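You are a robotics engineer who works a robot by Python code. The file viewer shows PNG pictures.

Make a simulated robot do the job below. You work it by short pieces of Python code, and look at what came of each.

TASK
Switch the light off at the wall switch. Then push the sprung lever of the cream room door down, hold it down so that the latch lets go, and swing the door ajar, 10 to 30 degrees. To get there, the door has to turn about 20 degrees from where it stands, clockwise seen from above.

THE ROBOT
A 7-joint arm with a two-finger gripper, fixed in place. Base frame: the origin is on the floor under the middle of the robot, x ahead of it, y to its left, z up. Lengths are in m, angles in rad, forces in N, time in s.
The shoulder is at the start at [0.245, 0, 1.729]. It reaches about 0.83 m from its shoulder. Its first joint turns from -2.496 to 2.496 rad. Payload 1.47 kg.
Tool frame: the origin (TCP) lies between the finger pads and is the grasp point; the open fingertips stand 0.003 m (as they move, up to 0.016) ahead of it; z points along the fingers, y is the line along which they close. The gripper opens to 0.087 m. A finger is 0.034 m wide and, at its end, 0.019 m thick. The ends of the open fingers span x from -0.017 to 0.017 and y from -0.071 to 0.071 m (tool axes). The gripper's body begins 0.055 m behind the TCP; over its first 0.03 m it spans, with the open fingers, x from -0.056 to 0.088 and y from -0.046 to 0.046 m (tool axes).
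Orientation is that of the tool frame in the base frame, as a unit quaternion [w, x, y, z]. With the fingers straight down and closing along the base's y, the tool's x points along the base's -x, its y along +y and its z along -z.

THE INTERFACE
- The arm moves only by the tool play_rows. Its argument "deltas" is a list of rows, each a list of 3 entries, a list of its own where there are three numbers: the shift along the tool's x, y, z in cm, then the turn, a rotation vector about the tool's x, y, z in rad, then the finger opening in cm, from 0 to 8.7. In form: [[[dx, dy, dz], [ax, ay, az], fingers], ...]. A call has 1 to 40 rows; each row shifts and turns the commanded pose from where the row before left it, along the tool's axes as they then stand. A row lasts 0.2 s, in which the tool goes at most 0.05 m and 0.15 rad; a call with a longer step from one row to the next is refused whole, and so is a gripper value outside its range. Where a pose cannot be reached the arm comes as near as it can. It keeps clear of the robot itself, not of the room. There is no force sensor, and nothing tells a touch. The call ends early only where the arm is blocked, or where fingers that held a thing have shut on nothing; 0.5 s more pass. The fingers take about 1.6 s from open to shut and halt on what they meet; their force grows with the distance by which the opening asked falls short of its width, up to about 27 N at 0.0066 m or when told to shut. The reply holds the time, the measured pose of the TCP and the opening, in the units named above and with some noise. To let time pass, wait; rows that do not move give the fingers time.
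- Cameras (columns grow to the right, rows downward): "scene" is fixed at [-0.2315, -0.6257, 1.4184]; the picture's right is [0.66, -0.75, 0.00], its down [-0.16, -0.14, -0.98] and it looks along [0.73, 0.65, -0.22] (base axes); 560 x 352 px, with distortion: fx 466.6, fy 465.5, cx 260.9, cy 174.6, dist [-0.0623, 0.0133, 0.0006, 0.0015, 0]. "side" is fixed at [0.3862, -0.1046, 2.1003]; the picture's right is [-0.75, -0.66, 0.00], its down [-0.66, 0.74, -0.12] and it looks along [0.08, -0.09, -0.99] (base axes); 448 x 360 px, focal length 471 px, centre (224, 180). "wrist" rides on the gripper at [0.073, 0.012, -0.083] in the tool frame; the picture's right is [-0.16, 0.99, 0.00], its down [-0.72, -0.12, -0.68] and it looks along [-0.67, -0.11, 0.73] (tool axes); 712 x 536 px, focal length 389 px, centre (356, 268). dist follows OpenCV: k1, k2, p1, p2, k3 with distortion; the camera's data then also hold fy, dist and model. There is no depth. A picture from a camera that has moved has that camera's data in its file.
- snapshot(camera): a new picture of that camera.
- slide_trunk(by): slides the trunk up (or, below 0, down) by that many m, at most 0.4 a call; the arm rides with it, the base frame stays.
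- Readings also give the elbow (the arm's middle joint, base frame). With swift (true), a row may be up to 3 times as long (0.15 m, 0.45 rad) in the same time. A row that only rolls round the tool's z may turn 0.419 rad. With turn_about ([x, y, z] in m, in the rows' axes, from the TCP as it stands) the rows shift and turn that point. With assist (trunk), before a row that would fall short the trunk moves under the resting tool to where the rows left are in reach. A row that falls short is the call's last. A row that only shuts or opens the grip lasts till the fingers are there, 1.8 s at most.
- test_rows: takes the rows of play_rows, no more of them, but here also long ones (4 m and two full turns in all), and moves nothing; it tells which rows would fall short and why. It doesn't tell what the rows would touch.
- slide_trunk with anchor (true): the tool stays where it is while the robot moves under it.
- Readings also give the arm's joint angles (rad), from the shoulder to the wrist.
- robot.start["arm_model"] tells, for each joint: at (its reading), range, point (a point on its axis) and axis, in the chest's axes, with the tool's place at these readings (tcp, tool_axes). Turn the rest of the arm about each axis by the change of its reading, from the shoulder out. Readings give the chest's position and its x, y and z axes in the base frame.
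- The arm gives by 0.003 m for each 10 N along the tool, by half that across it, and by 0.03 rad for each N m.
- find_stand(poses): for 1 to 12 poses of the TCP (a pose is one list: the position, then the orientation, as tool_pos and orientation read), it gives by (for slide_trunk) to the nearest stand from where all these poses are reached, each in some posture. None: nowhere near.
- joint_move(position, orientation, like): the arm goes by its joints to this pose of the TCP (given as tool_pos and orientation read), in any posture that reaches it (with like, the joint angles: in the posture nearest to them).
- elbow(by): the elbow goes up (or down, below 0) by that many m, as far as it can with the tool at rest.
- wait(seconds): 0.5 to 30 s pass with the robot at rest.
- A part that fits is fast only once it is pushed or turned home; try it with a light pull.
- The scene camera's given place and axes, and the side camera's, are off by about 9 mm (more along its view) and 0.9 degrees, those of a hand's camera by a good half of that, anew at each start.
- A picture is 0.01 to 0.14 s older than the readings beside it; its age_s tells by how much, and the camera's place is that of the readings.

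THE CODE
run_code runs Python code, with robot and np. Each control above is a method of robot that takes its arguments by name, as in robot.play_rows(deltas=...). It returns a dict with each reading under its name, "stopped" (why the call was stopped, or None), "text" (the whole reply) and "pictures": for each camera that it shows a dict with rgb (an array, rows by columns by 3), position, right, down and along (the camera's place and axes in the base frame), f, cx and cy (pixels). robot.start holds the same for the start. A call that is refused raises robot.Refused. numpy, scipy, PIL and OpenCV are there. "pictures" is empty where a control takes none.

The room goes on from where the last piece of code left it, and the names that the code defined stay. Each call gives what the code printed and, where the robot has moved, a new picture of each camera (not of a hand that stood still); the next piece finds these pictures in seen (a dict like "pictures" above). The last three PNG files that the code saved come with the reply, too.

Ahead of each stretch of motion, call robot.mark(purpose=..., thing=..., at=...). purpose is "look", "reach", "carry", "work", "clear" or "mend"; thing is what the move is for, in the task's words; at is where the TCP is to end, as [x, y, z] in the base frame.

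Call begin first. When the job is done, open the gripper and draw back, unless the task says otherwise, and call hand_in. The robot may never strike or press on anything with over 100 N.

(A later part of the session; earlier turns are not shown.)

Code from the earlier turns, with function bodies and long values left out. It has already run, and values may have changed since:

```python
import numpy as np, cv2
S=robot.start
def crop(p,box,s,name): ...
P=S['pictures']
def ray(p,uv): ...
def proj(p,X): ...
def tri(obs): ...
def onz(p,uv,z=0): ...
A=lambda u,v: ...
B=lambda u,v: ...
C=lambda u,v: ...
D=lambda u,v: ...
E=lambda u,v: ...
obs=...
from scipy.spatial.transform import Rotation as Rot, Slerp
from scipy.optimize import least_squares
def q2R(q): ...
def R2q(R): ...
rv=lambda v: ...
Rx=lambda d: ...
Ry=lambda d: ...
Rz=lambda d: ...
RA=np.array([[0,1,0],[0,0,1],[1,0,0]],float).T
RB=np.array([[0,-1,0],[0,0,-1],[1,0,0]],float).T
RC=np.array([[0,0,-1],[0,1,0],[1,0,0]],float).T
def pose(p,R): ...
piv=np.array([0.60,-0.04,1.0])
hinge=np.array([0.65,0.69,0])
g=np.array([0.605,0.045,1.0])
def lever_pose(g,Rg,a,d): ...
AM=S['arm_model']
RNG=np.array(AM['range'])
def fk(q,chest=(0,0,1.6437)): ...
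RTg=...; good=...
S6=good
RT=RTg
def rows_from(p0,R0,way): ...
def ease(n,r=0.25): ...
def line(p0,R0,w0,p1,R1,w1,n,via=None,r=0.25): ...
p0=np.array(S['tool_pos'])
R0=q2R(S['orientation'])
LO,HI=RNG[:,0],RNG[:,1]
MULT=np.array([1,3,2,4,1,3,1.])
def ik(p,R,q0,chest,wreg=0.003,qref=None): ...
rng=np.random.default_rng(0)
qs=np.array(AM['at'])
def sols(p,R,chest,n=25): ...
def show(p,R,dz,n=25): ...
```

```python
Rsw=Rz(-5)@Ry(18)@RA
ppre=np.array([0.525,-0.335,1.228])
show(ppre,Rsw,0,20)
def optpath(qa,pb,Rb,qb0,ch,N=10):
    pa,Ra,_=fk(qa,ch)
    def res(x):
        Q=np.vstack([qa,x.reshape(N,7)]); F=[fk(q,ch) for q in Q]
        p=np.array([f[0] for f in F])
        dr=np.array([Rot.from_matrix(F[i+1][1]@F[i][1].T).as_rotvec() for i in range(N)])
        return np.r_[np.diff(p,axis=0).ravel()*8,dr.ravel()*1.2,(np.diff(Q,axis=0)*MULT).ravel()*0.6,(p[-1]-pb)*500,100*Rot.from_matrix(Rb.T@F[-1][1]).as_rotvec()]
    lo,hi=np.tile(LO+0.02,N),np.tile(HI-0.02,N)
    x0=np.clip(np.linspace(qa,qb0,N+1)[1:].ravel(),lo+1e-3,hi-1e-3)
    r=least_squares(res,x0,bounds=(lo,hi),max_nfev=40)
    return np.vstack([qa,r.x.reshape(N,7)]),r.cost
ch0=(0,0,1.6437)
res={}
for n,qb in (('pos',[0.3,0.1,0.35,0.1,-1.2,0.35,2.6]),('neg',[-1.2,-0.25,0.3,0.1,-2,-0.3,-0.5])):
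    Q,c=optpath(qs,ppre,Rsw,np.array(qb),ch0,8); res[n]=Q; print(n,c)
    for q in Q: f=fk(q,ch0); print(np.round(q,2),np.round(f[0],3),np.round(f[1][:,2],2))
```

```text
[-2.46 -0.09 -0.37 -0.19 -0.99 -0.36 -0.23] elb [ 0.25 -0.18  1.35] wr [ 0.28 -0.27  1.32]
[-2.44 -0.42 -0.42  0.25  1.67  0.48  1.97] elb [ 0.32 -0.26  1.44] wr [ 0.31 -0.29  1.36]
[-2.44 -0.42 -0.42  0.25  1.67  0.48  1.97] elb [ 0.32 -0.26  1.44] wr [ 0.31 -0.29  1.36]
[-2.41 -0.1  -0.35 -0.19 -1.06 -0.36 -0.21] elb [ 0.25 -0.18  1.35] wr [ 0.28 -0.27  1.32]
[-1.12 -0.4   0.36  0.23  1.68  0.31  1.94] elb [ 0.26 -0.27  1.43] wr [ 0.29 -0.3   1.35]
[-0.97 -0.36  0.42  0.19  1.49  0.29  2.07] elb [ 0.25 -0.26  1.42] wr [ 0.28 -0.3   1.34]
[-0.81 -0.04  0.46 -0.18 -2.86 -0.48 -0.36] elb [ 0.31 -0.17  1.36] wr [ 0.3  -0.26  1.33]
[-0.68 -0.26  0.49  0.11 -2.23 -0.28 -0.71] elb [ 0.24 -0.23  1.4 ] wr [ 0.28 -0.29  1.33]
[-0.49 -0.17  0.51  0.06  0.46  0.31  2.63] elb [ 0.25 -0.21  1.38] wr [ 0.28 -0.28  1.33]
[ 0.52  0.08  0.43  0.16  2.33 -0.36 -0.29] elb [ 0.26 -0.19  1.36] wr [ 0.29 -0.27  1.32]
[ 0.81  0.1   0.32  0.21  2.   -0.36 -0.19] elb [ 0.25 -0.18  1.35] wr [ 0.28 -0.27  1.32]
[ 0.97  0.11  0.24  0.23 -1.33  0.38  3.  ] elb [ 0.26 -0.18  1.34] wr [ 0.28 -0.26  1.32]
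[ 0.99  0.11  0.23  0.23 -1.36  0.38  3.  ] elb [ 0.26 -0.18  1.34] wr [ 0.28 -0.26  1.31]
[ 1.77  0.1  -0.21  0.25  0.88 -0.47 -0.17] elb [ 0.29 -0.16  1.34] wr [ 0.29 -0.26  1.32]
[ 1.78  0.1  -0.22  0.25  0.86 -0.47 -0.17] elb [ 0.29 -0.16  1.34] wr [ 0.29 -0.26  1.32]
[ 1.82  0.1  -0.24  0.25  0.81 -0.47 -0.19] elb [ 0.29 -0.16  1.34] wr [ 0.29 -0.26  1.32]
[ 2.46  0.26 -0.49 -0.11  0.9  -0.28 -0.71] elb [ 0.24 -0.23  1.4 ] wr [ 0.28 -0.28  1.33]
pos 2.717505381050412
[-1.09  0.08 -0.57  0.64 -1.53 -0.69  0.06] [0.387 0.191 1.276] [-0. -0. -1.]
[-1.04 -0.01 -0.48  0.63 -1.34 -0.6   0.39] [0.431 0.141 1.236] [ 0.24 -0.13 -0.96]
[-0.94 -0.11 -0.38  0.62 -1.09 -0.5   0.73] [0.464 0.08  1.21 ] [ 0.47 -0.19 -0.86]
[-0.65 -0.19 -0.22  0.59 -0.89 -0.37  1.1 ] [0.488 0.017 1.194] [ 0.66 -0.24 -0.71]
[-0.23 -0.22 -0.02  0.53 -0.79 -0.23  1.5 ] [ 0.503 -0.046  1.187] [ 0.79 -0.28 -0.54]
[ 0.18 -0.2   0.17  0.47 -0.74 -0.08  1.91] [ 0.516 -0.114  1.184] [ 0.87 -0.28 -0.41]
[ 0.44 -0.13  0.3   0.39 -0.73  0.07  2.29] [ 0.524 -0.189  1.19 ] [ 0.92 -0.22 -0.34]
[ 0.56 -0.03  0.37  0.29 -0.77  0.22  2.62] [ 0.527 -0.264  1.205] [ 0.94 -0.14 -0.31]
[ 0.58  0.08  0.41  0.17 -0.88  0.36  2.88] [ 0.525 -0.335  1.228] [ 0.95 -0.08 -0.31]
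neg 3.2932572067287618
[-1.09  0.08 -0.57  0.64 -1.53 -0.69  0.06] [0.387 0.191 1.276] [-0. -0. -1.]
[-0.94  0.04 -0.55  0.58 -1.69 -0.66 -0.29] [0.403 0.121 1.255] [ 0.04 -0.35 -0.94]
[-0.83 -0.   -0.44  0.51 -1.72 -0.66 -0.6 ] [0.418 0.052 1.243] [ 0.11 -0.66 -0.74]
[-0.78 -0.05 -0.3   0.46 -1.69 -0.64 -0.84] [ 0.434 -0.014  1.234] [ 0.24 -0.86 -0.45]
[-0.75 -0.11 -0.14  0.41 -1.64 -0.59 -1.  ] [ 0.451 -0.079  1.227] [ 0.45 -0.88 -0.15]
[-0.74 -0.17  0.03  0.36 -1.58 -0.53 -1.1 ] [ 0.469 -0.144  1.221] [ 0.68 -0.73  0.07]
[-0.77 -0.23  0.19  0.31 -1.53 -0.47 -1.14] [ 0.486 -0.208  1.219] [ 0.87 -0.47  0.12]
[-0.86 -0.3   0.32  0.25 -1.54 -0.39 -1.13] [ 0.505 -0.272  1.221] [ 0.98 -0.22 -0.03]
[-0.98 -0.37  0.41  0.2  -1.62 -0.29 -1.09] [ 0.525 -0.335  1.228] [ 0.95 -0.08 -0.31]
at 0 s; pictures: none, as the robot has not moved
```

```python
from scipy.interpolate import CubicSpline
def joint_way(Q,ch,n,w0,w1,wfrac=(0,0.8),r=0.22):
    cs=CubicSpline(np.linspace(0,1,len(Q)),Q); way=[]
    for s in ease(n,r):
        p,R,_=fk(cs(s),ch); u=np.clip((s-wfrac[0])/(wfrac[1]-wfrac[0]),0,1); way.append((p,R,float(w0+(w1-w0)*u)))
    return way
def stat(rows): return len(rows),max(np.linalg.norm(r[0]) for r in rows),max(np.linalg.norm(r[1]) for r in rows)
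way1=joint_way(res['pos'],ch0,22,8.68,0)
rows1=rows_from(p0,R0,way1); print(stat(rows1))
print(robot.test_rows(deltas=rows1)['text'])
w2=way1+line(ppre,Rsw,0,[0.622,-0.345,1.195],Rsw,0,5)
print(robot.test_rows(deltas=rows_from(p0,R0,w2)))
```

```text
(22, np.float64(3.5932228807038977), np.float64(0.16481943750468422))
would fall short: row 9, 10, 11, 12, 13, 14, 15, 16, 17, 18, 19, 20, 21, 22 (row 9: the arm would meet the robot's body; short by 0.021 m and 0.087 rad; another posture of the arm reaches the last pose; with assist the robot looks for a place from which the rows are in reach)
{'stopped': None, 'text': "would fall short: row 9, 10, 11, 12, 13, 14, 15, 16, 17, 18, 19, 20, 21, 22, 23, 24, 25, 26, 27 (row 9: the arm would meet the robot's body; short by 0.021 m and 0.087 rad; the last pose is in reach with the trunk moved by -0.05 m; with assist the robot looks for a place from which the rows are in reach)", 'would fall short': "row 9, 10, 11, 12, 13, 14, 15, 16, 17, 18, 19, 20, 21, 22, 23, 24, 25, 26, 27 (row 9: the arm would meet the robot's body; short by 0.021 m and 0.087 rad; the last pose is in reach with the trunk moved by -0.05 m; with assist the robot looks for a place from which the rows are in reach)", 'pictures': {}}
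at 0 s; pictures: scene, wrist, side
```

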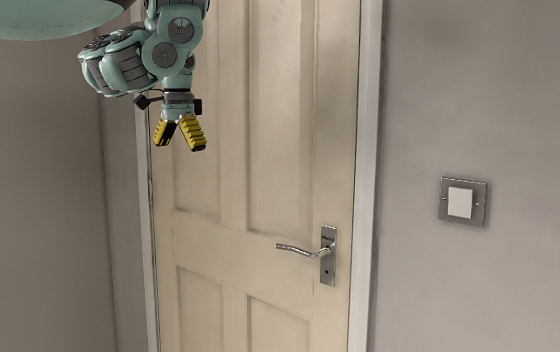

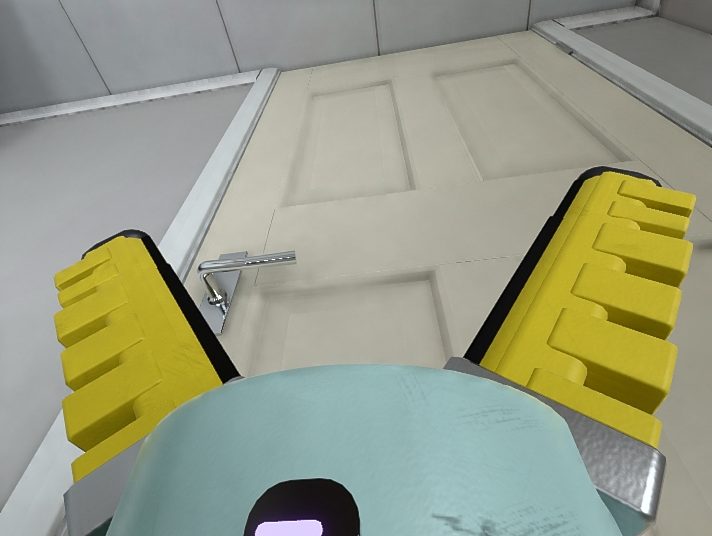

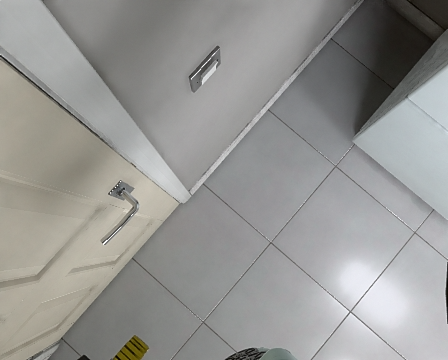

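```python
def variant(dip,dx,n=25,pend=ppre,Rend=Rsw):
    Q=res['pos']; cs=CubicSpline(np.linspace(0,1,len(Q)),Q); way=[]
    pe,Re,_=fk(Q[-1],ch0); dR=Rot.from_matrix(Rend@Re.T).as_rotvec()
    for s in ease(n,0.22):
        p,R,_=fk(cs(s),ch0); b=4*s*(1-s)
        way.append((p+np.array([dx*b,0,-dip*b])+(pend-pe)*s,rv(dR*s)@R,float(8.68*(1-min(1,s/0.8)))))
    return way
for dip in (0,0.02,0.04,0.06,0.08):
    for dx in (0,0.04):
        print(dip,dx,robot.test_rows(deltas=rows_from(p0,R0,variant(dip,dx)))['text'][:260])
for q in res['pos']: print(np.round(fk(q,ch0)[2][4:9],2).tolist())
```

```text
0 0 would fall short: row 10, 11, 12, 13, 14, 15, 16, 17, 18, 19, 20, 23, 24 (row 10: the arm would meet the robot's body; short by 0.015 m and 0.07 rad; another posture of the arm reaches the last pose; with assist the robot looks for a place from which the rows 
0 0.04 every row is in reach
0.02 0 would fall short: row 16, 17, 18, 19, 20, 21, 22, 23, 24 (row 16: the arm would meet the robot's body; short by 0.03 m and 0.105 rad; another posture of the arm reaches the last pose; with assist the robot looks for a place from which the rows are in reach)
0.02 0.04 every row is in reach
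0.04 0 would fall short: row 16, 17, 18, 19, 20, 21, 22, 23, 24, 25 (row 16: the arm would meet the robot's body; short by 0.028 m and 0.087 rad; another posture of the arm reaches the last pose; with assist the robot looks for a place from which the rows are in reac
0.04 0.04 every row is in reach
0.06 0 would fall short: row 15, 16, 17, 18, 19, 20, 21, 22, 23, 24 (row 15: the arm would meet the robot's body; short by 0.006 m and 0.017 rad; another posture of the arm reaches the last pose; with assist the robot looks for a place from which the rows are in reac
0.06 0.04 every row is in reach
0.08 0 every row is in reach
0.08 0.04 every row is in reach
[[0.24, 0.04, 1.47], [0.2, 0.06, 1.45], [0.19, 0.11, 1.44], [0.2, 0.15, 1.44], [0.23, 0.18, 1.46]]
[[0.22, 0.01, 1.46], [0.19, 0.03, 1.43], [0.18, 0.07, 1.41], [0.19, 0.11, 1.4], [0.22, 0.14, 1.41]]
[[0.2, -0.03, 1.47], [0.17, -0.02, 1.43], [0.16, 0.01, 1.4], [0.17, 0.05, 1.37], [0.21, 0.08, 1.37]]
[[0.18, -0.04, 1.48], [0.15, -0.04, 1.44], [0.14, -0.02, 1.4], [0.15, 0.0, 1.36], [0.19, 0.02, 1.34]]
[[0.16, -0.02, 1.48], [0.13, -0.02, 1.44], [0.12, -0.02, 1.4], [0.14, -0.02, 1.35], [0.18, -0.01, 1.33]]
[[0.17, 0.01, 1.48], [0.14, -0.0, 1.44], [0.13, -0.02, 1.39], [0.15, -0.03, 1.35], [0.18, -0.04, 1.32]]
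[[0.19, 0.01, 1.47], [0.17, -0.01, 1.43], [0.16, -0.03, 1.39], [0.17, -0.06, 1.35], [0.2, -0.08, 1.32]]
[[0.22, -0.01, 1.46], [0.2, -0.03, 1.42], [0.2, -0.06, 1.39], [0.2, -0.1, 1.36], [0.22, -0.13, 1.33]]
[[0.26, -0.03, 1.46], [0.25, -0.07, 1.43], [0.25, -0.1, 1.4], [0.25, -0.14, 1.38], [0.26, -0.18, 1.36]]
at 0 s; pictures: scene, wrist, side
```

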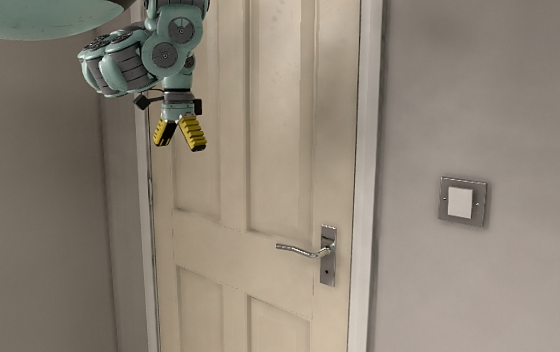

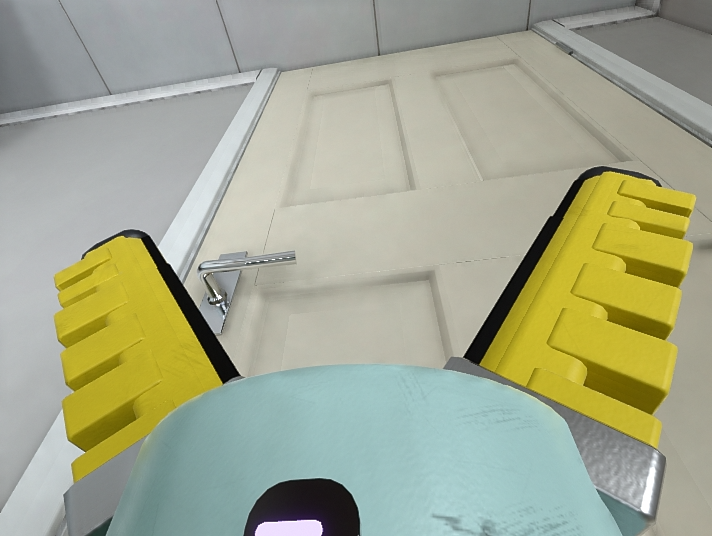

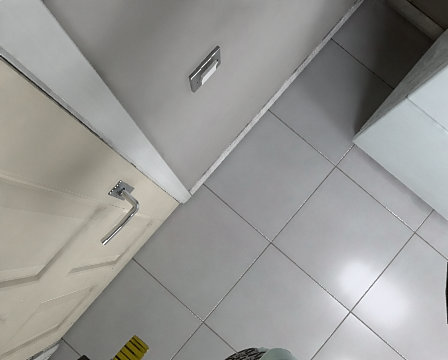

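```python
ppre=np.array([0.542,-0.337,1.22])
way1=variant(0.025,0.033,25,ppre,Rsw); rows1=rows_from(p0,R0,way1)
t=robot.test_rows(deltas=rows1)['text']; print(stat(rows1),t,max(w[0][0] for w in way1))
if t.startswith('every'):
    robot.mark(purpose='reach',thing='wall switch',at=ppre.tolist())
    r=robot.play_rows(deltas=rows1); print(r['text']); cmd=(way1[-1][0],way1[-1][1])
```

```text
(25, np.float64(3.5616132030156846), np.float64(0.1445994437225626)) every row is in reach 0.5617402287530895
time_s: 5.6
tool_pos: [0.5413, -0.3381, 1.2212]
orientation: [0.434, 0.596, 0.547, 0.397]
gripper_width: 0.0002
joint angles: [-0.677, -0.145, 0.473, -0.003, 0.478, 0.34, 2.674]
elbow: [0.2741, -0.2029, 1.3744]
joints allow a turn about the tool's z of: [0.349, -5.934]
trunk travel left (down, up): [-1.019, 0.221]
chest position: [-0.0001, 0.0008, 1.6437]
chest axes: [[1.0, 0.0, 0.0], [0.0, 1.0, 0.0], [0.0, 0.0, 1.0]]
at 6 s; pictures: scene, wrist, side
```

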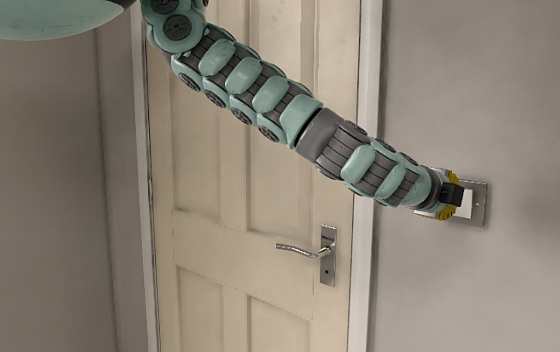

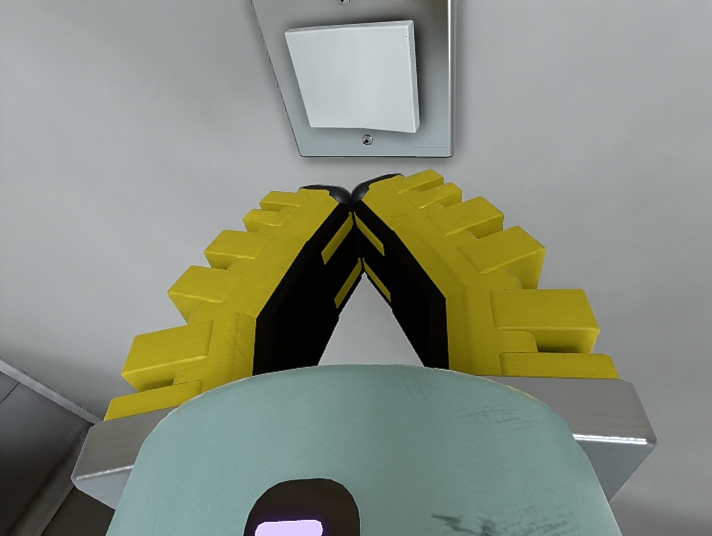

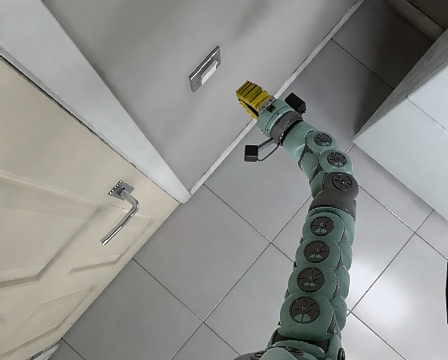

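```python
P1=dict(seen); r1=r
crop(P1['wrist'],(240,0,480,220),5,'a.png')
crop(P1['side'],(180,40,320,170),8,'b.png')
crop(P1['scene'],(400,150,510,240),10,'c.png')
for c in P1: print(c,proj(P1[c],r['tool_pos']))
print({a:b for a,b in P1['wrist'].items() if a!='rgb'})
```

```text
scene [435.1732 189.1067]
wrist [353.4289 263.3844]
side [243.7143  93.2012]
{'position': array([ 0.4731, -0.2575,  1.2588]), 'right': array([ 0.29  , -0.1836,  0.9393]), 'down': array([-0.7443, -0.6603,  0.1008]), 'along': array([ 0.6017, -0.7283, -0.3281]), 'f': 388.6, 'cx': 356.0, 'cy': 268.0, 'age_s': 0.043}
at 6 s; pictures: a.png, b.png, c.png
```

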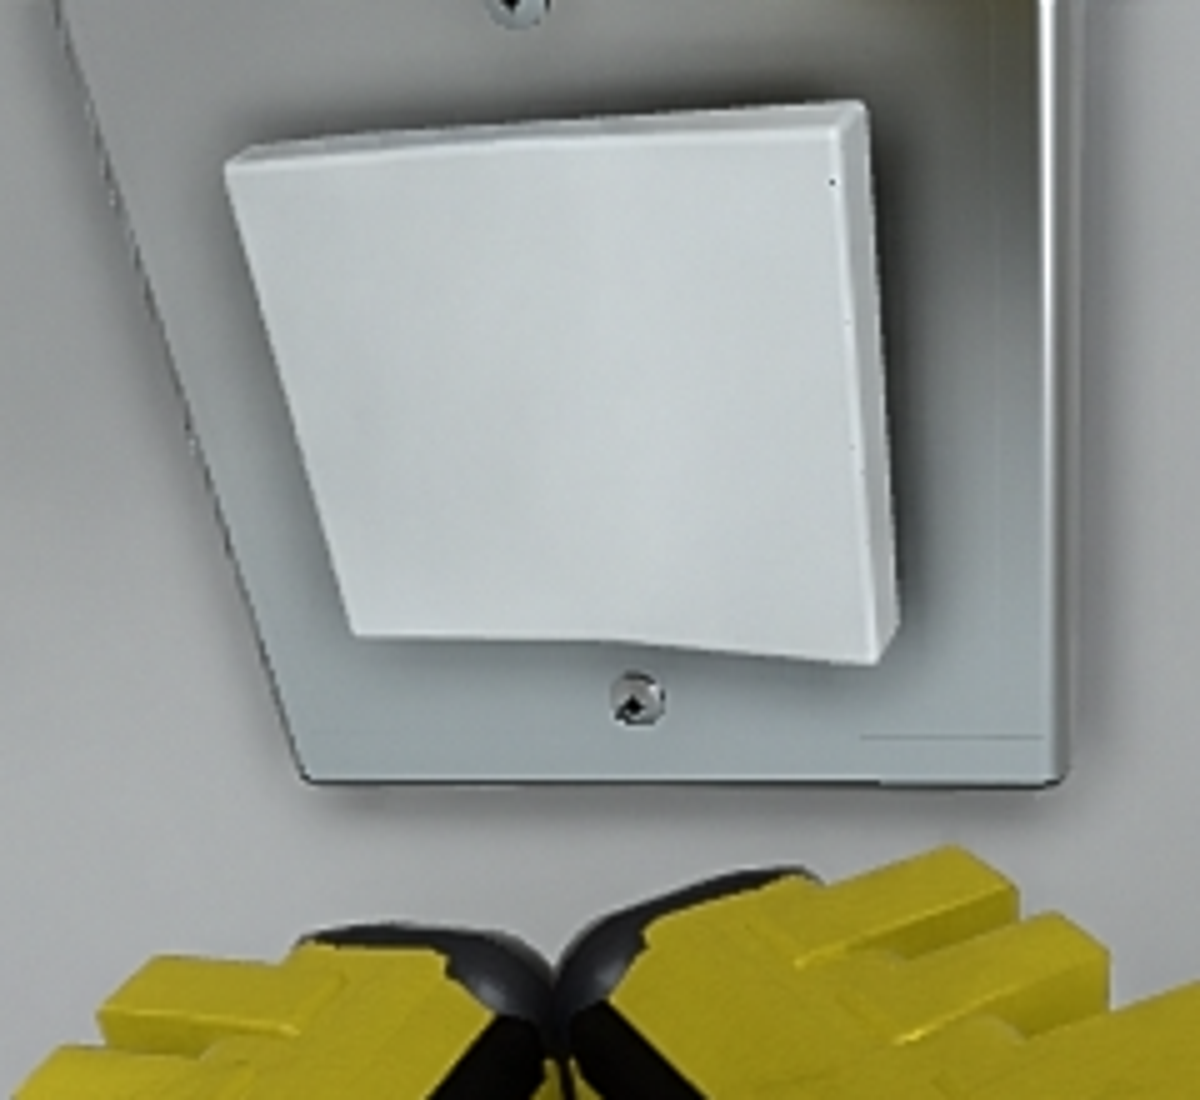

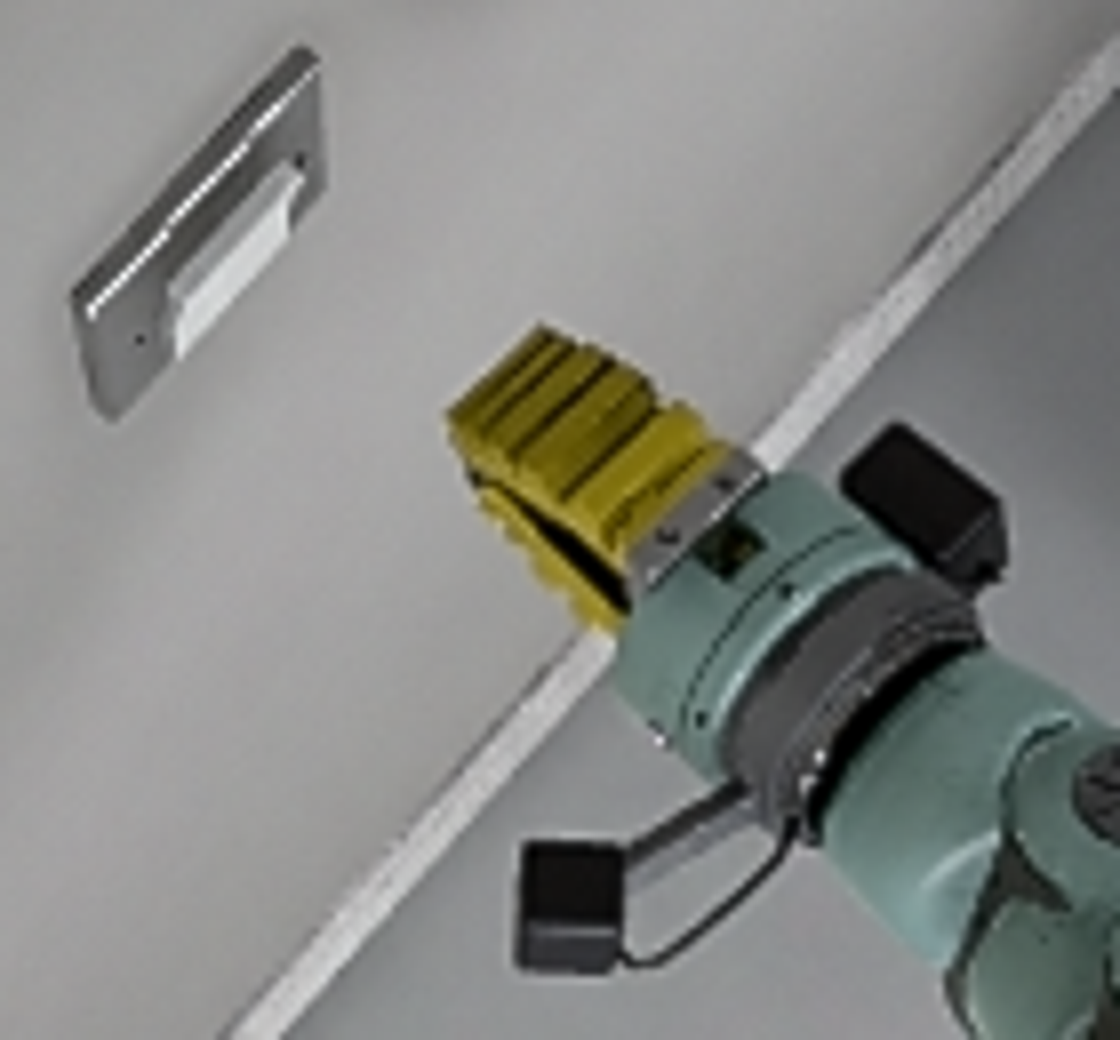

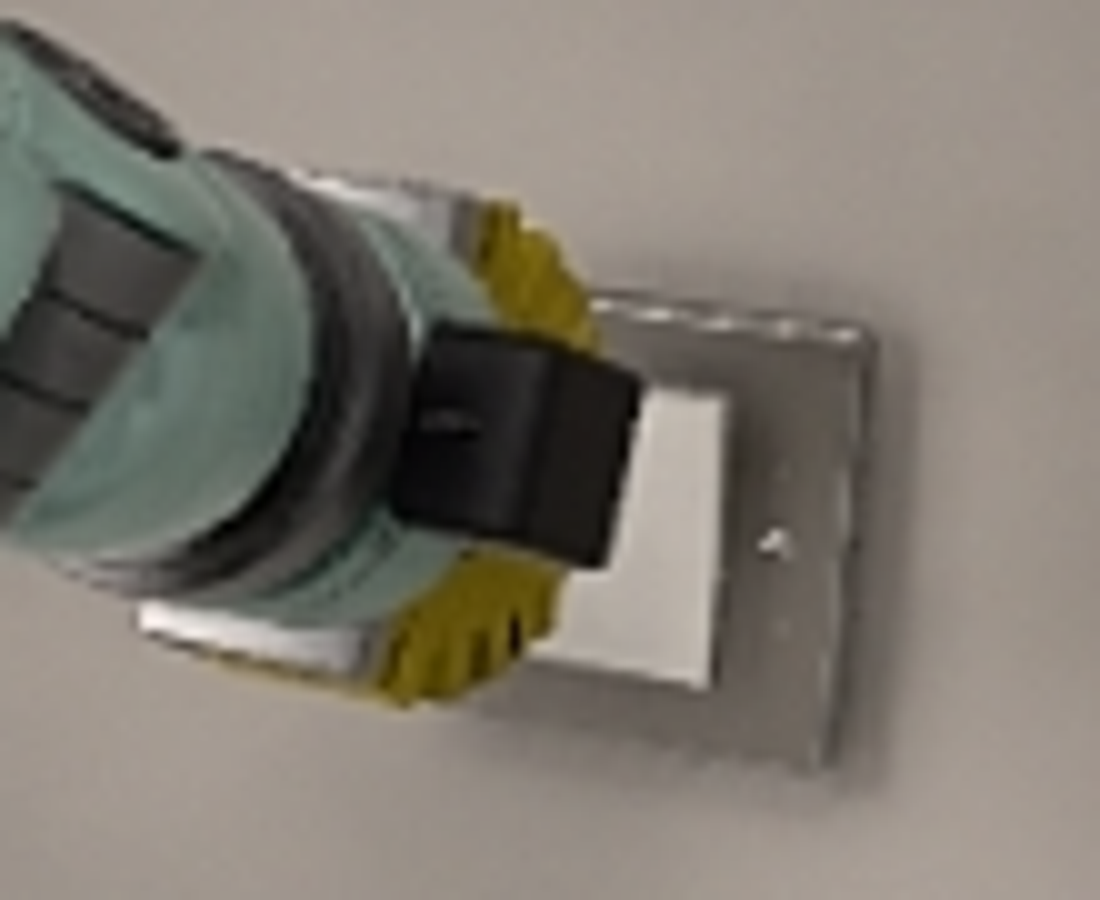

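```python
F=lambda u,v:(240+u/5,v/5)
G=lambda u,v:(180+u/8,40+v/8)
cams={'scene':P['scene'],'side':P['side'],'wrist':P['wrist'],'w1':P1['wrist']}
tools={'wrist':(p0,R0),'w1':(np.array(r1['tool_pos']),q2R(r1['orientation']))}
O={k:list(v) for k,v in obs.items()}
O['screwR'].append(('w1',F(638,699))); O['screwL'].append(('w1',F(517,-5)))
O['rockTL'].append(('w1',F(840,125))); O['rockTR'].append(('w1',F(878,664)))
O['rockBL'].append(('w1',F(225,166))); O['rockBR'].append(('w1',F(353,636)))
O['plateTR'].append(('w1',F(1055,786)))
O['plateBR']=[('w1',F(305,782)),('scene',A(622,672)),('side',C(610,345))]
O['fl1']=[('side',(398/3,772/3)),('wrist',(379,55.3))]
O['fl2']=[('side',(187/3,1015/3)),('wrist',(527.6,30.5))]
O['fl3']=[('side',(610/3,553/3)),('wrist',(240,72.6))]
O['fl4']=[('side',(807/3,330/3)),('wrist',(110,95))]
TOBS={'rib1':[('w1','w1',(1,1),F(952,846)),('w1','w1',(1,-1),F(155,957)),('side','w1',(1,1),G(447,413)),('side','w1',(-1,1),G(541,326))]}
def adj(p,d):
    Rc=np.array([p['right'],p['down'],p['along']]).T; Rn=Rc@rv(d[3:]); q=dict(p)
    q['position']=np.array(p['position'])+Rc@d[:3]; q['right'],q['down'],q['along']=Rn.T; return q
def BA(extra=None):
    names=list(O); tn=list(TOBS)
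    X0=np.array([tri([(cams[c],uv) for c,uv in O[k]])[0] for k in names])
    x0=np.r_[np.zeros(18),X0.ravel(),np.tile([0.017,0.02,0.005],len(tn))]
    def unpack(x):
        cc={k:adj(v,x[0:6] if k=='scene' else x[6:12] if k=='side' else x[12:18]) for k,v in cams.items()}
        X=x[18:].reshape(-1,3); return cc,dict(zip(names+tn,X))
    def f(x):
        cc,X=unpack(x); r=[]
        s=np.array([.006,.006,.01,.01,.01,.01]); r+=list(x[:6]/s)+list(x[6:12]/s)+list(x[12:18]/(0.55*s))
        for k in names:
            for c,uv in O[k]: r+=list((proj(cc[c],X[k])-uv)/((0.5 if c in('scene','side') else 0.9)*(3 if k in('elbow','fl1','fl2') else 1)))
            if k.startswith('fl'): r.append(X[k][2]/0.003)
        for k in tn:
            for c,t,sg,uv in TOBS[k]:
                p,R=tools[t]; r+=list((proj(cc[c],p+R@(X[k]*[sg[0],sg[1],1]))-uv)/(0.6 if c in('scene','side') else 3))
        r.append((X['rib1'][0]-0.016)/0.001)
        for a,b in (('bpTL','bpBL'),('bpTR','bpBR'),('plateTR','plateBR')): r+=list((X[a]-X[b])[:2]/0.0007)
        for a,b in (('screwL','screwR'),('rockTL','rockTR'),('rockBL','rockBR')): r+=list((X[a]-X[b])[[0,2]]/0.0005)
        if extra: r+=extra(cc,X)
        return np.array(r)
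    s=least_squares(f,x0,loss='soft_l1',x_scale=0.01); cc,X=unpack(s.x)
    sd_=np.sqrt(np.diag(np.linalg.inv(s.jac.T@s.jac)))[18:].reshape(-1,3)
    print('cost',s.cost,len(s.fun)-len(x0)); print(s.x[:18].reshape(3,6))
    for (k,v),e in zip(X.items(),sd_): print(k,v,e)
    return cc,X,s.x[:18].reshape(3,6)
cc,X,dc=BA()
pt,Rt=tools['w1']
def tool_on_x(cam,pt,Rt,uv,x):
    o,d=ray(cam,uv); o=Rt.T@(o-pt); d=Rt.T@d; return o+d*(x-o[0])/d[0]
for uv in [(555,985),(600,920),(680,885),(790,866),(820,885),(952,846),(300,940),(400,922),(500,935),(555,1040)]:
    print(uv,tool_on_x(cc['w1'],pt,Rt,F(*uv),0.015))
```

```text
cost 15.039090591567927 67
[[-0.0061 -0.0033  0.0074  0.0142 -0.0093  0.0023]
 [-0.0012 -0.      0.0026  0.0086 -0.0105  0.0039]
 [-0.0023  0.0012  0.0032  0.0019  0.0094 -0.0016]]
screwL [ 0.6433 -0.3007  1.1915] [0.0024 0.0011 0.0012]
screwR [ 0.6433 -0.362   1.1916] [0.0024 0.0011 0.0012]
rockTL [ 0.6339 -0.3091  1.2185] [0.0025 0.0011 0.0012]
rockTR [ 0.6339 -0.3531  1.2187] [0.0025 0.0011 0.0012]
rockBL [ 0.6408 -0.3099  1.1632] [0.0024 0.0011 0.0014]
rockBR [ 0.6408 -0.3535  1.1631] [0.0024 0.0011 0.0013]
plateTL [ 0.6456 -0.2887  1.2323] [0.0024 0.0012 0.0017]
plateTR [ 0.6447 -0.3727  1.2329] [0.0025 0.0011 0.0012]
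tip [0.6042 0.0873 1.0125] [0.0029 0.002  0.0035]
elbow [ 0.6032 -0.0274  1.0156] [0.0035 0.0027 0.0042]
bpTL [ 0.6544 -0.0095  1.0752] [0.0025 0.0018 0.0027]
bpTR [ 0.6554 -0.0504  1.0753] [0.0025 0.0018 0.0027]
bpBL [ 0.6541 -0.0096  0.9273] [0.0026 0.0019 0.0032]
bpBR [ 0.6553 -0.0503  0.926 ] [0.0026 0.0018 0.0032]
plateBR [ 0.6448 -0.3731  1.1498] [0.0024 0.0011 0.0014]
fl1 [ 0.6648  0.225  -0.0001] [0.0073 0.0074 0.003 ]
fl2 [0.6619 0.6792 0.    ] [0.0081 0.0083 0.003 ]
fl3 [ 0.6459 -0.2238  0.0001] [0.0052 0.0051 0.003 ]
fl4 [ 0.6466 -0.6785  0.0004] [0.0056 0.0058 0.003 ]
rib1 [0.016  0.0227 0.0153] [0.0006 0.0007 0.0025]
(555, 985) [0.015  0.0005 0.0087]
(600, 920) [0.015  0.003  0.0148]
(680, 885) [0.015  0.0077 0.0174]
(790, 866) [0.015  0.014  0.0178]
(820, 885) [0.015  0.0155 0.0153]
(952, 846) [0.015  0.0231 0.0176]
(300, 940) [ 0.015  -0.0145  0.0172]
(400, 922) [ 0.015  -0.0086  0.0176]
(500, 935) [ 0.015  -0.0027  0.0147]
(555, 1040) [0.015  0.0005 0.0035]
at 6 s; pictures: none, as the robot has not moved
```

```python
edge=np.array([0.0,0.019,0.016])
ppress=np.array([0.6415,-0.3314,1.210])-Rsw@edge
pnear=ppress+[-0.022,0,0.001]
print(ppress)
qn=np.array(r['joint angles'])
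for p in (pnear,ppress,ppress+[0.01,0,0]): print(ik(p,Rsw,qn,ch0))
wayp=line(cmd[0],cmd[1],0,pnear,Rsw,0,6,via=pnear-[0.03,0,0])+line(pnear,Rsw,0,ppress,Rsw,0,5,r=0.05)
print(robot.test_rows(deltas=rows_from(*cmd,wayp))['text'])
ch1=(0,0,1.6437-0.21)
q=qn.copy()
for dz in np.linspace(0,-0.21,8):
    q,e=ik(cmd[0],Rsw,q,(0,0,1.6437+dz)); print(np.round(q,2),round(e,4),np.round(fk(q,(0,0,1.6437+dz))[2][[4,6,8]],2).tolist())
for p in (pnear,ppress): q,e=ik(p,Rsw,q,ch1); print(q,e)
```

```text
[ 0.6205 -0.3296  1.1969]
(array([-1.4204, -0.2225,  0.2581, -0.0285,  1.1655,  0.3024,  2.5502]), np.float64(0.00010973019654246592))
(array([-1.6886, -0.2541,  0.1656, -0.0138,  1.4298,  0.294 ,  2.4845]), np.float64(0.00018421630952614247))
(array([-1.832 , -0.2698,  0.1101, -0.0018,  1.5655,  0.2952,  2.4449]), np.float64(0.0002691646215931727))
every row is in reach
[-0.68 -0.14  0.47 -0.    0.48  0.34  2.67] 0.0 [[0.21, -0.05, 1.47], [0.24, -0.13, 1.42], [0.27, -0.2, 1.37]]
[-0.45 -0.17  0.57  0.08  0.43  0.29  2.7 ] 0.0 [[0.2, -0.05, 1.45], [0.22, -0.13, 1.41], [0.25, -0.21, 1.37]]
[-0.59 -0.32  0.63  0.17  1.16  0.24  2.42] 0.0004 [[0.17, -0.09, 1.45], [0.2, -0.17, 1.43], [0.24, -0.24, 1.39]]
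[-0.75 -0.42  0.63  0.19  1.57  0.28  2.27] 0.0626 [[0.16, -0.11, 1.45], [0.21, -0.19, 1.44], [0.25, -0.26, 1.39]]
[-0.74 -0.42  0.63  0.17  1.45  0.3   2.43] 0.136 [[0.16, -0.11, 1.42], [0.2, -0.19, 1.41], [0.25, -0.26, 1.36]]
[-0.74 -0.42  0.63  0.13  1.33  0.32  2.62] 0.201 [[0.16, -0.11, 1.39], [0.2, -0.19, 1.38], [0.25, -0.27, 1.34]]
[-0.74 -0.42  0.63  0.09  1.21  0.35  2.81] 0.2558 [[0.16, -0.11, 1.36], [0.21, -0.2, 1.35], [0.25, -0.27, 1.32]]
[-0.76 -0.42  0.63  0.05  1.12  0.38  3.  ] 0.298 [[0.17, -0.11, 1.33], [0.21, -0.2, 1.32], [0.25, -0.28, 1.3]]
[-0.9155 -0.4189  0.6283  0.0714  1.2094  0.2997  2.918 ] 0.2354152175748072
[-0.9805 -0.4189  0.6283  0.0673  1.2084  0.2734  2.9476] 0.20460020266576298
at 6 s; pictures: scene, wrist, side
```

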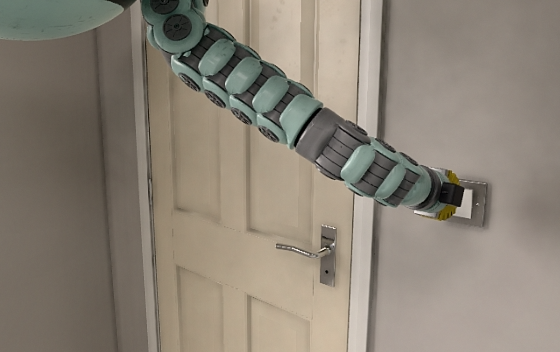

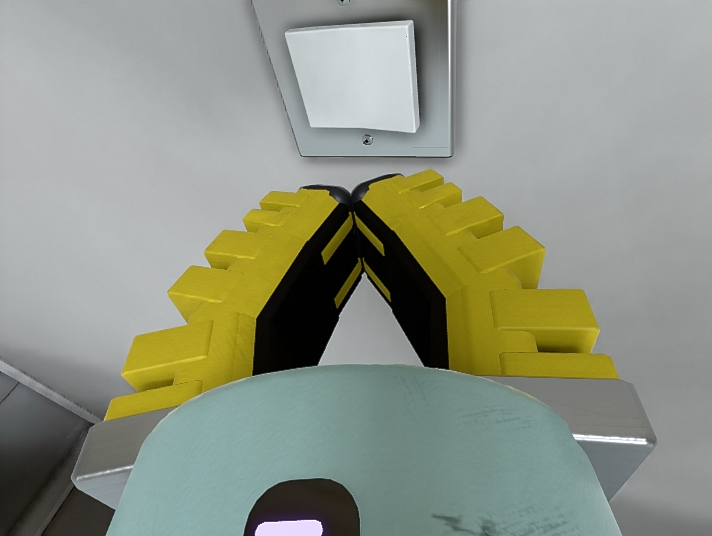

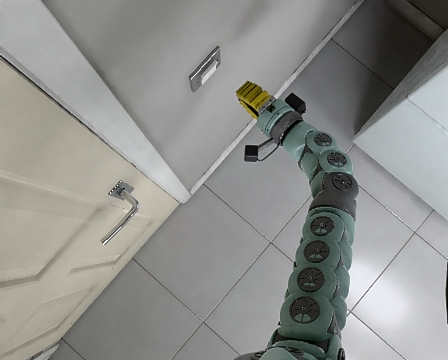

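```python
def play(way,**k):
    global cmd,r
    rows=rows_from(*cmd,way); t=robot.test_rows(deltas=rows)['text']; print(stat(rows),t)
    if not t.startswith('every'): return False
    r=robot.play_rows(deltas=rows,**k); print(r['text']); cmd=(way[-1][0],way[-1][1])
    print('err',np.array(r['tool_pos'])-cmd[0],Rot.from_matrix(q2R(r['orientation'])@cmd[1].T).as_rotvec()); return r['stopped'] is None
robot.mark(purpose='reach',thing='wall switch',at=pnear.tolist())
play(line(cmd[0],cmd[1],0,pnear,Rsw,0,7,via=pnear-[0.03,0,0]))
```

```text
(7, np.float64(1.2082015598548195), np.float64(7.172933006709425e-16)) every row is in reach
time_s: 7.5
tool_pos: [0.5989, -0.3296, 1.199]
orientation: [0.434, 0.596, 0.547, 0.397]
gripper_width: 0.0002
joint angles: [-1.443, -0.222, 0.25, -0.035, 1.173, 0.304, 2.562]
elbow: [0.3216, -0.2089, 1.3597]
joints allow a turn about the tool's z of: [0.873, -5.76]
trunk travel left (down, up): [-1.019, 0.221]
chest position: [-0.0001, 0.0008, 1.6437]
chest axes: [[1.0, 0.0, 0.0], [0.0, 1.0, 0.0001], [0.0, -0.0001, 1.0]]
err [ 0.0004 -0.      0.0011] [-0.0016 -0.0006  0.0004]
at 7 s; pictures: scene, wrist, side
```

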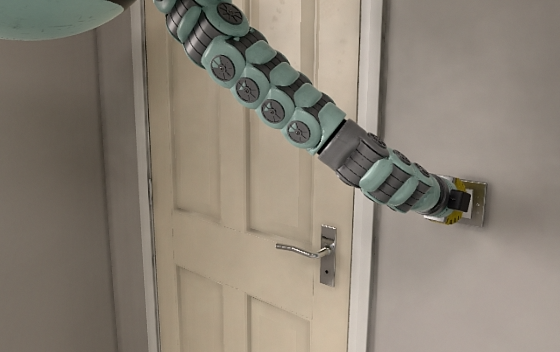

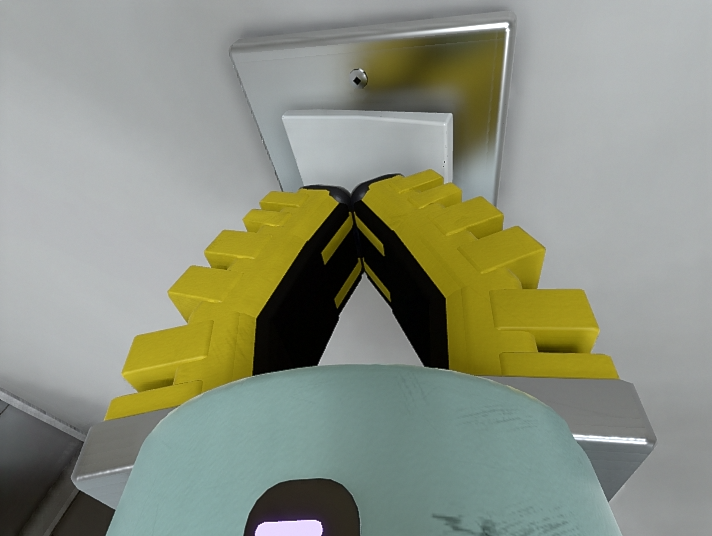

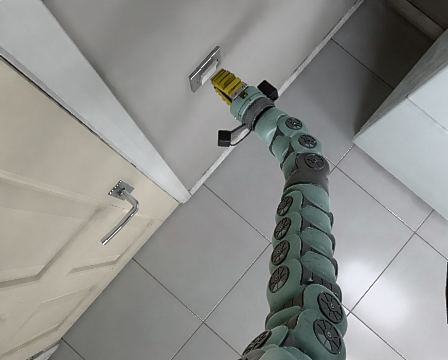

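```python
P2=dict(seen); r2=r
cams['w2']=P2['wrist']; tools['w2']=(np.array(r['tool_pos']),q2R(r['orientation']))
c2=adj(P2['wrist'],dc[2])
for k in ('screwL','rockTL','rockBL','plateTL'): print(k,proj(c2,X[k]),(proj(c2,X[k])-[220,0])*4)
crop(P2['wrist'],(220,0,530,220),4,'a.png')
crop(P2['side'],(180,40,260,120),12,'b.png')
```

```text
screwL [361.155   83.5307] [564.62   334.1228]
rockTL [448.2166 124.5293] [912.8665 498.1171]
rockBL [284.0255 118.0925] [256.1021 472.3699]
plateTL [511.2611  22.7716] [1165.0442   91.0865]
at 7 s; pictures: a.png, b.png
```

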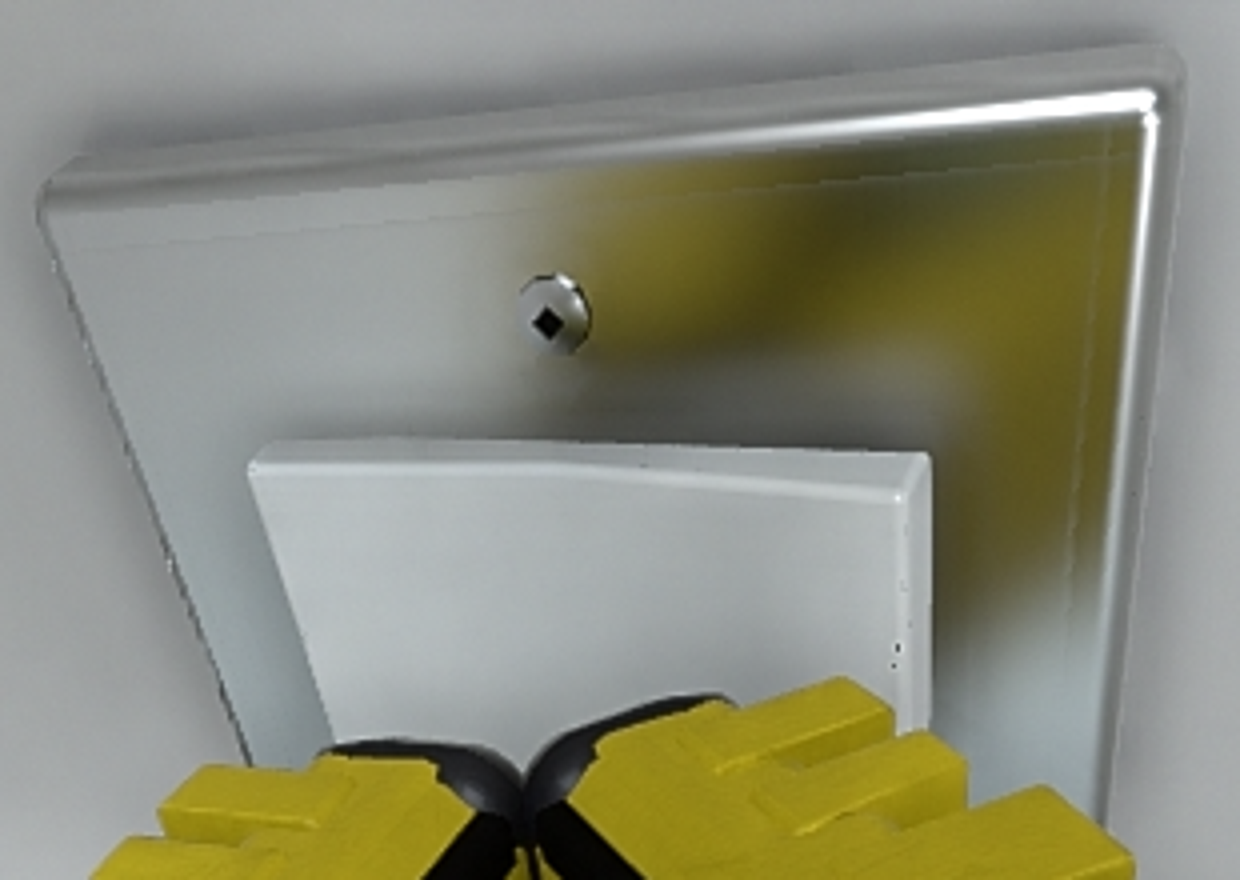

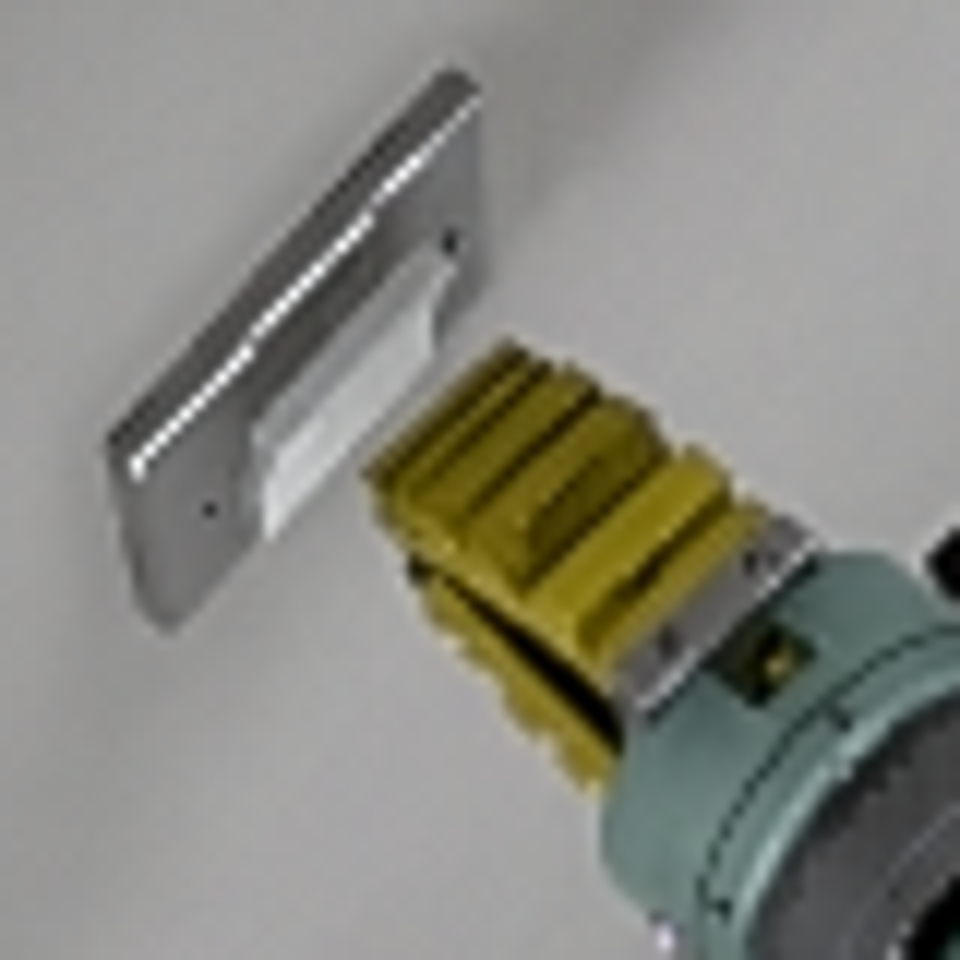

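```python
H=lambda u,v:(220+u/4,v/4)
I=lambda u,v:(180+u/12,40+v/12)
O['screwL'].append(('w2',H(554,314))); O['rockTL'].append(('w2',H(903,495))); O['rockBL'].append(('w2',H(249,471))); O['plateTL'].append(('w2',H(1160,95)))
TOBS['rib1']+=[('side','w2',(1,1),I(362,476)),('side','w2',(-1,1),I(507,340))]
cc,X,dc=BA()
pt,Rt=tools['w2']; print(pt+Rt@X['rib1'],pt+Rt@(X['rib1']*[-1,1,1]))
```

```text
cost 20.758031728458167 79
[[-0.0074 -0.0029  0.0056  0.0142 -0.0089  0.0022]
 [-0.0054  0.0005  0.0022  0.0095 -0.0062 -0.0005]
 [-0.0019  0.0009  0.003   0.0045  0.0081 -0.0069]]
screwL [ 0.6451 -0.2997  1.1904] [0.0024 0.0009 0.0012]
screwR [ 0.6451 -0.3619  1.1907] [0.0024 0.001  0.0012]
rockTL [ 0.6352 -0.3086  1.2179] [0.0023 0.0009 0.0011]
rockTR [ 0.6352 -0.3527  1.2181] [0.0023 0.0009 0.0011]
rockBL [ 0.6418 -0.3094  1.1622] [0.0023 0.0009 0.0012]
rockBR [ 0.6419 -0.3532  1.1623] [0.0023 0.001  0.0012]
plateTL [ 0.6466 -0.2883  1.2319] [0.0023 0.0009 0.0011]
plateTR [ 0.6462 -0.3723  1.2325] [0.0024 0.001  0.0011]
tip [0.6028 0.0871 1.0122] [0.0026 0.0017 0.0034]
elbow [ 0.6023 -0.0275  1.0154] [0.0034 0.0025 0.0042]
bpTL [ 0.6535 -0.0094  1.0749] [0.0024 0.0016 0.0027]
bpTR [ 0.6545 -0.0504  1.075 ] [0.0024 0.0016 0.0027]
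bpBL [ 0.6531 -0.0096  0.9269] [0.0024 0.0016 0.0033]
bpBR [ 0.6544 -0.0504  0.9257] [0.0024 0.0016 0.0032]
plateBR [ 0.6462 -0.3729  1.149 ] [0.0024 0.001  0.0013]
fl1 [ 0.6597  0.2209 -0.0001] [0.0068 0.0069 0.003 ]
fl2 [0.6549 0.674  0.    ] [0.0074 0.0076 0.003 ]
fl3 [ 0.6426 -0.2278  0.0002] [0.0047 0.0045 0.003 ]
fl4 [ 0.6451 -0.6832  0.0006] [0.0054 0.0053 0.003 ]
rib1 [0.0161 0.023  0.0166] [0.0005 0.0006 0.0023]
[ 0.6231 -0.3156  1.2158] [ 0.6203 -0.3475  1.2158]
at 7 s; pictures: none, as the robot has not moved
```

```python
ppress=cmd[0]+np.array([0.021,-0.001,-0.002])
robot.mark(purpose='work',thing='wall switch',at=ppress.tolist())
play(line(cmd[0],cmd[1],0,ppress,Rsw,0,6,r=0.2))
```

```text
(6, np.float64(0.43693900831856797), np.float64(6.788109226289551e-16)) every row is in reach
time_s: 8.9
tool_pos: [0.6159, -0.3302, 1.1979]
orientation: [0.433, 0.595, 0.547, 0.399]
gripper_width: 0.0002
joint angles: [-1.703, -0.253, 0.152, -0.016, 1.44, 0.302, 2.489]
elbow: [0.3351, -0.2204, 1.363]
joints allow a turn about the tool's z of: [0.873, -5.585]
trunk travel left (down, up): [-1.019, 0.221]
chest position: [-0.0003, 0.0008, 1.6438]
chest axes: [[1.0, -0.0001, -0.0005], [0.0001, 1.0, 0.0], [0.0005, 0.0, 1.0]]
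err [-0.0036  0.0004  0.002 ] [ 0.0009 -0.0027  0.0041]
at 9 s; pictures: scene, wrist, side
```

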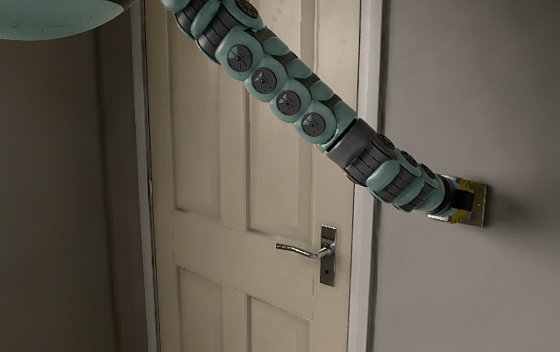

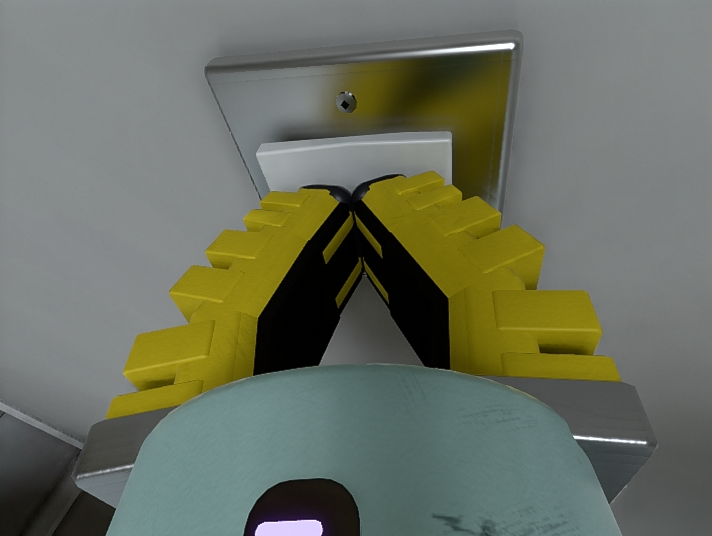

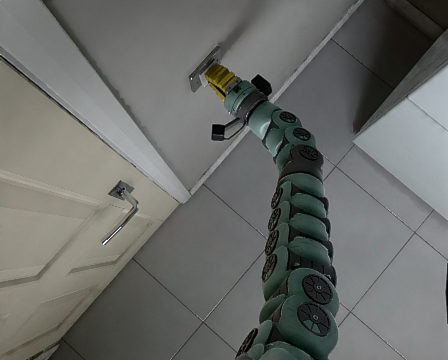

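```python
piv=np.array([0.602,-0.030,1.013]); hinge=np.array([0.652,0.69,0]); g=np.array([0.606,0.055,1.013])
def bez(pts,s):
    pts=[np.array(p,float) for p in pts]
    while len(pts)>1: pts=[(1-s)*a+s*b for a,b in zip(pts,pts[1:])]
    return pts[0]
def transit(pa,Ra,pb,Rb,n,w1=5.5):
    c=[pa,pa+[-0.11,0,0.01],pb+[0,-0.25,0],pb]
    ss=np.linspace(0,1,400); pp=np.array([bez(c,s) for s in ss]); L=np.r_[0,np.cumsum(np.linalg.norm(np.diff(pp,axis=0),axis=1))]; L/=L[-1]
    d=Rot.from_matrix(Ra.T@Rb).as_rotvec(); way=[]
    for u in ease(n,0.25):
        v=np.clip((u-0.06)/0.94,0,1); way.append((bez(c,np.interp(u,L,ss)),Ra@rv(d*v),float(w1*np.clip((u-0.15)/0.6,0,1))))
    return way
for pit in (0,8,15):
  for dz in (0.16,0.18,0.20,0.22):
    Rg=Ry(pit)@RA; up=np.array([0,0,dz])
    pre=g-0.075*Rg[:,2]
    way=transit(cmd[0],cmd[1],pre+up,Rg,14)+line(pre+up,Rg,5,g+up,Rg,5,3)
    for a,d in [(15,0),(30,0),(45,0)]+[(45,d) for d in (3,6,9,12,15,18,20)]+[(30,20),(15,20),(0,20)]:
        p,R=lever_pose(g,Rg,a,d); way.append((p+up,R,1))
    way+=line(p+up,R,5,p+up-0.08*R[:,2],R,5,4)
    print(pit,dz,len(way),robot.test_rows(deltas=rows_from(*cmd,way))['text'][:230])
```

```text
0 0.16 34 would fall short: row 20, 21, 22, 24, 25, 26, 27, 28 (row 20: the arm is stretched; short by 0.021 m and 0.262 rad; another posture of the arm reaches the last pose; with assist the robot looks for a place from which the rows are 
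0 0.18 34 every row is in reach
0 0.2 34 every row is in reach
0 0.22 34 every row is in reach
8 0.16 34 would fall short: row 27 (row 27: the arm can't take that pose from this posture; short by 0.022 m and 0.035 rad; another posture of the arm reaches the last pose; with assist the robot looks for a place from which the rows are in
8 0.18 34 every row is in reach
8 0.2 34 every row is in reach
8 0.22 34 would fall short: row 9, 10, 11, 12, 13, 14, 15, 16, 17, 18, 19, 20, 21, 22, 23, 24, 25, 26, 27, 28, 29, 30, 31, 32, 33, 34 (row 9: the arm would meet the robot's body; short by 0.021 m and 0.017 rad; another posture of the arm re
15 0.16 34 every row is in reach
15 0.18 34 every row is in reach
15 0.2 34 would fall short: row 8, 9, 10, 11, 12, 13, 14, 15, 16, 17, 18, 19, 20, 21, 22, 23, 24, 25, 26, 27, 28, 29, 30, 31, 32, 33, 34 (row 8: the arm would meet the robot's body; short by 0.011 m and 0.0 rad; another posture of the arm r
15 0.22 34 would fall short: row 8, 9, 10, 11, 12, 13, 14, 15, 16, 17, 18, 19, 20, 21, 22, 23, 24, 25, 26, 27, 28, 29, 30, 31, 32, 33, 34 (row 8: the arm would meet the robot's body; short by 0.021 m and 0.0 rad; another posture of the arm r
at 9 s; pictures: scene, wrist, side
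```

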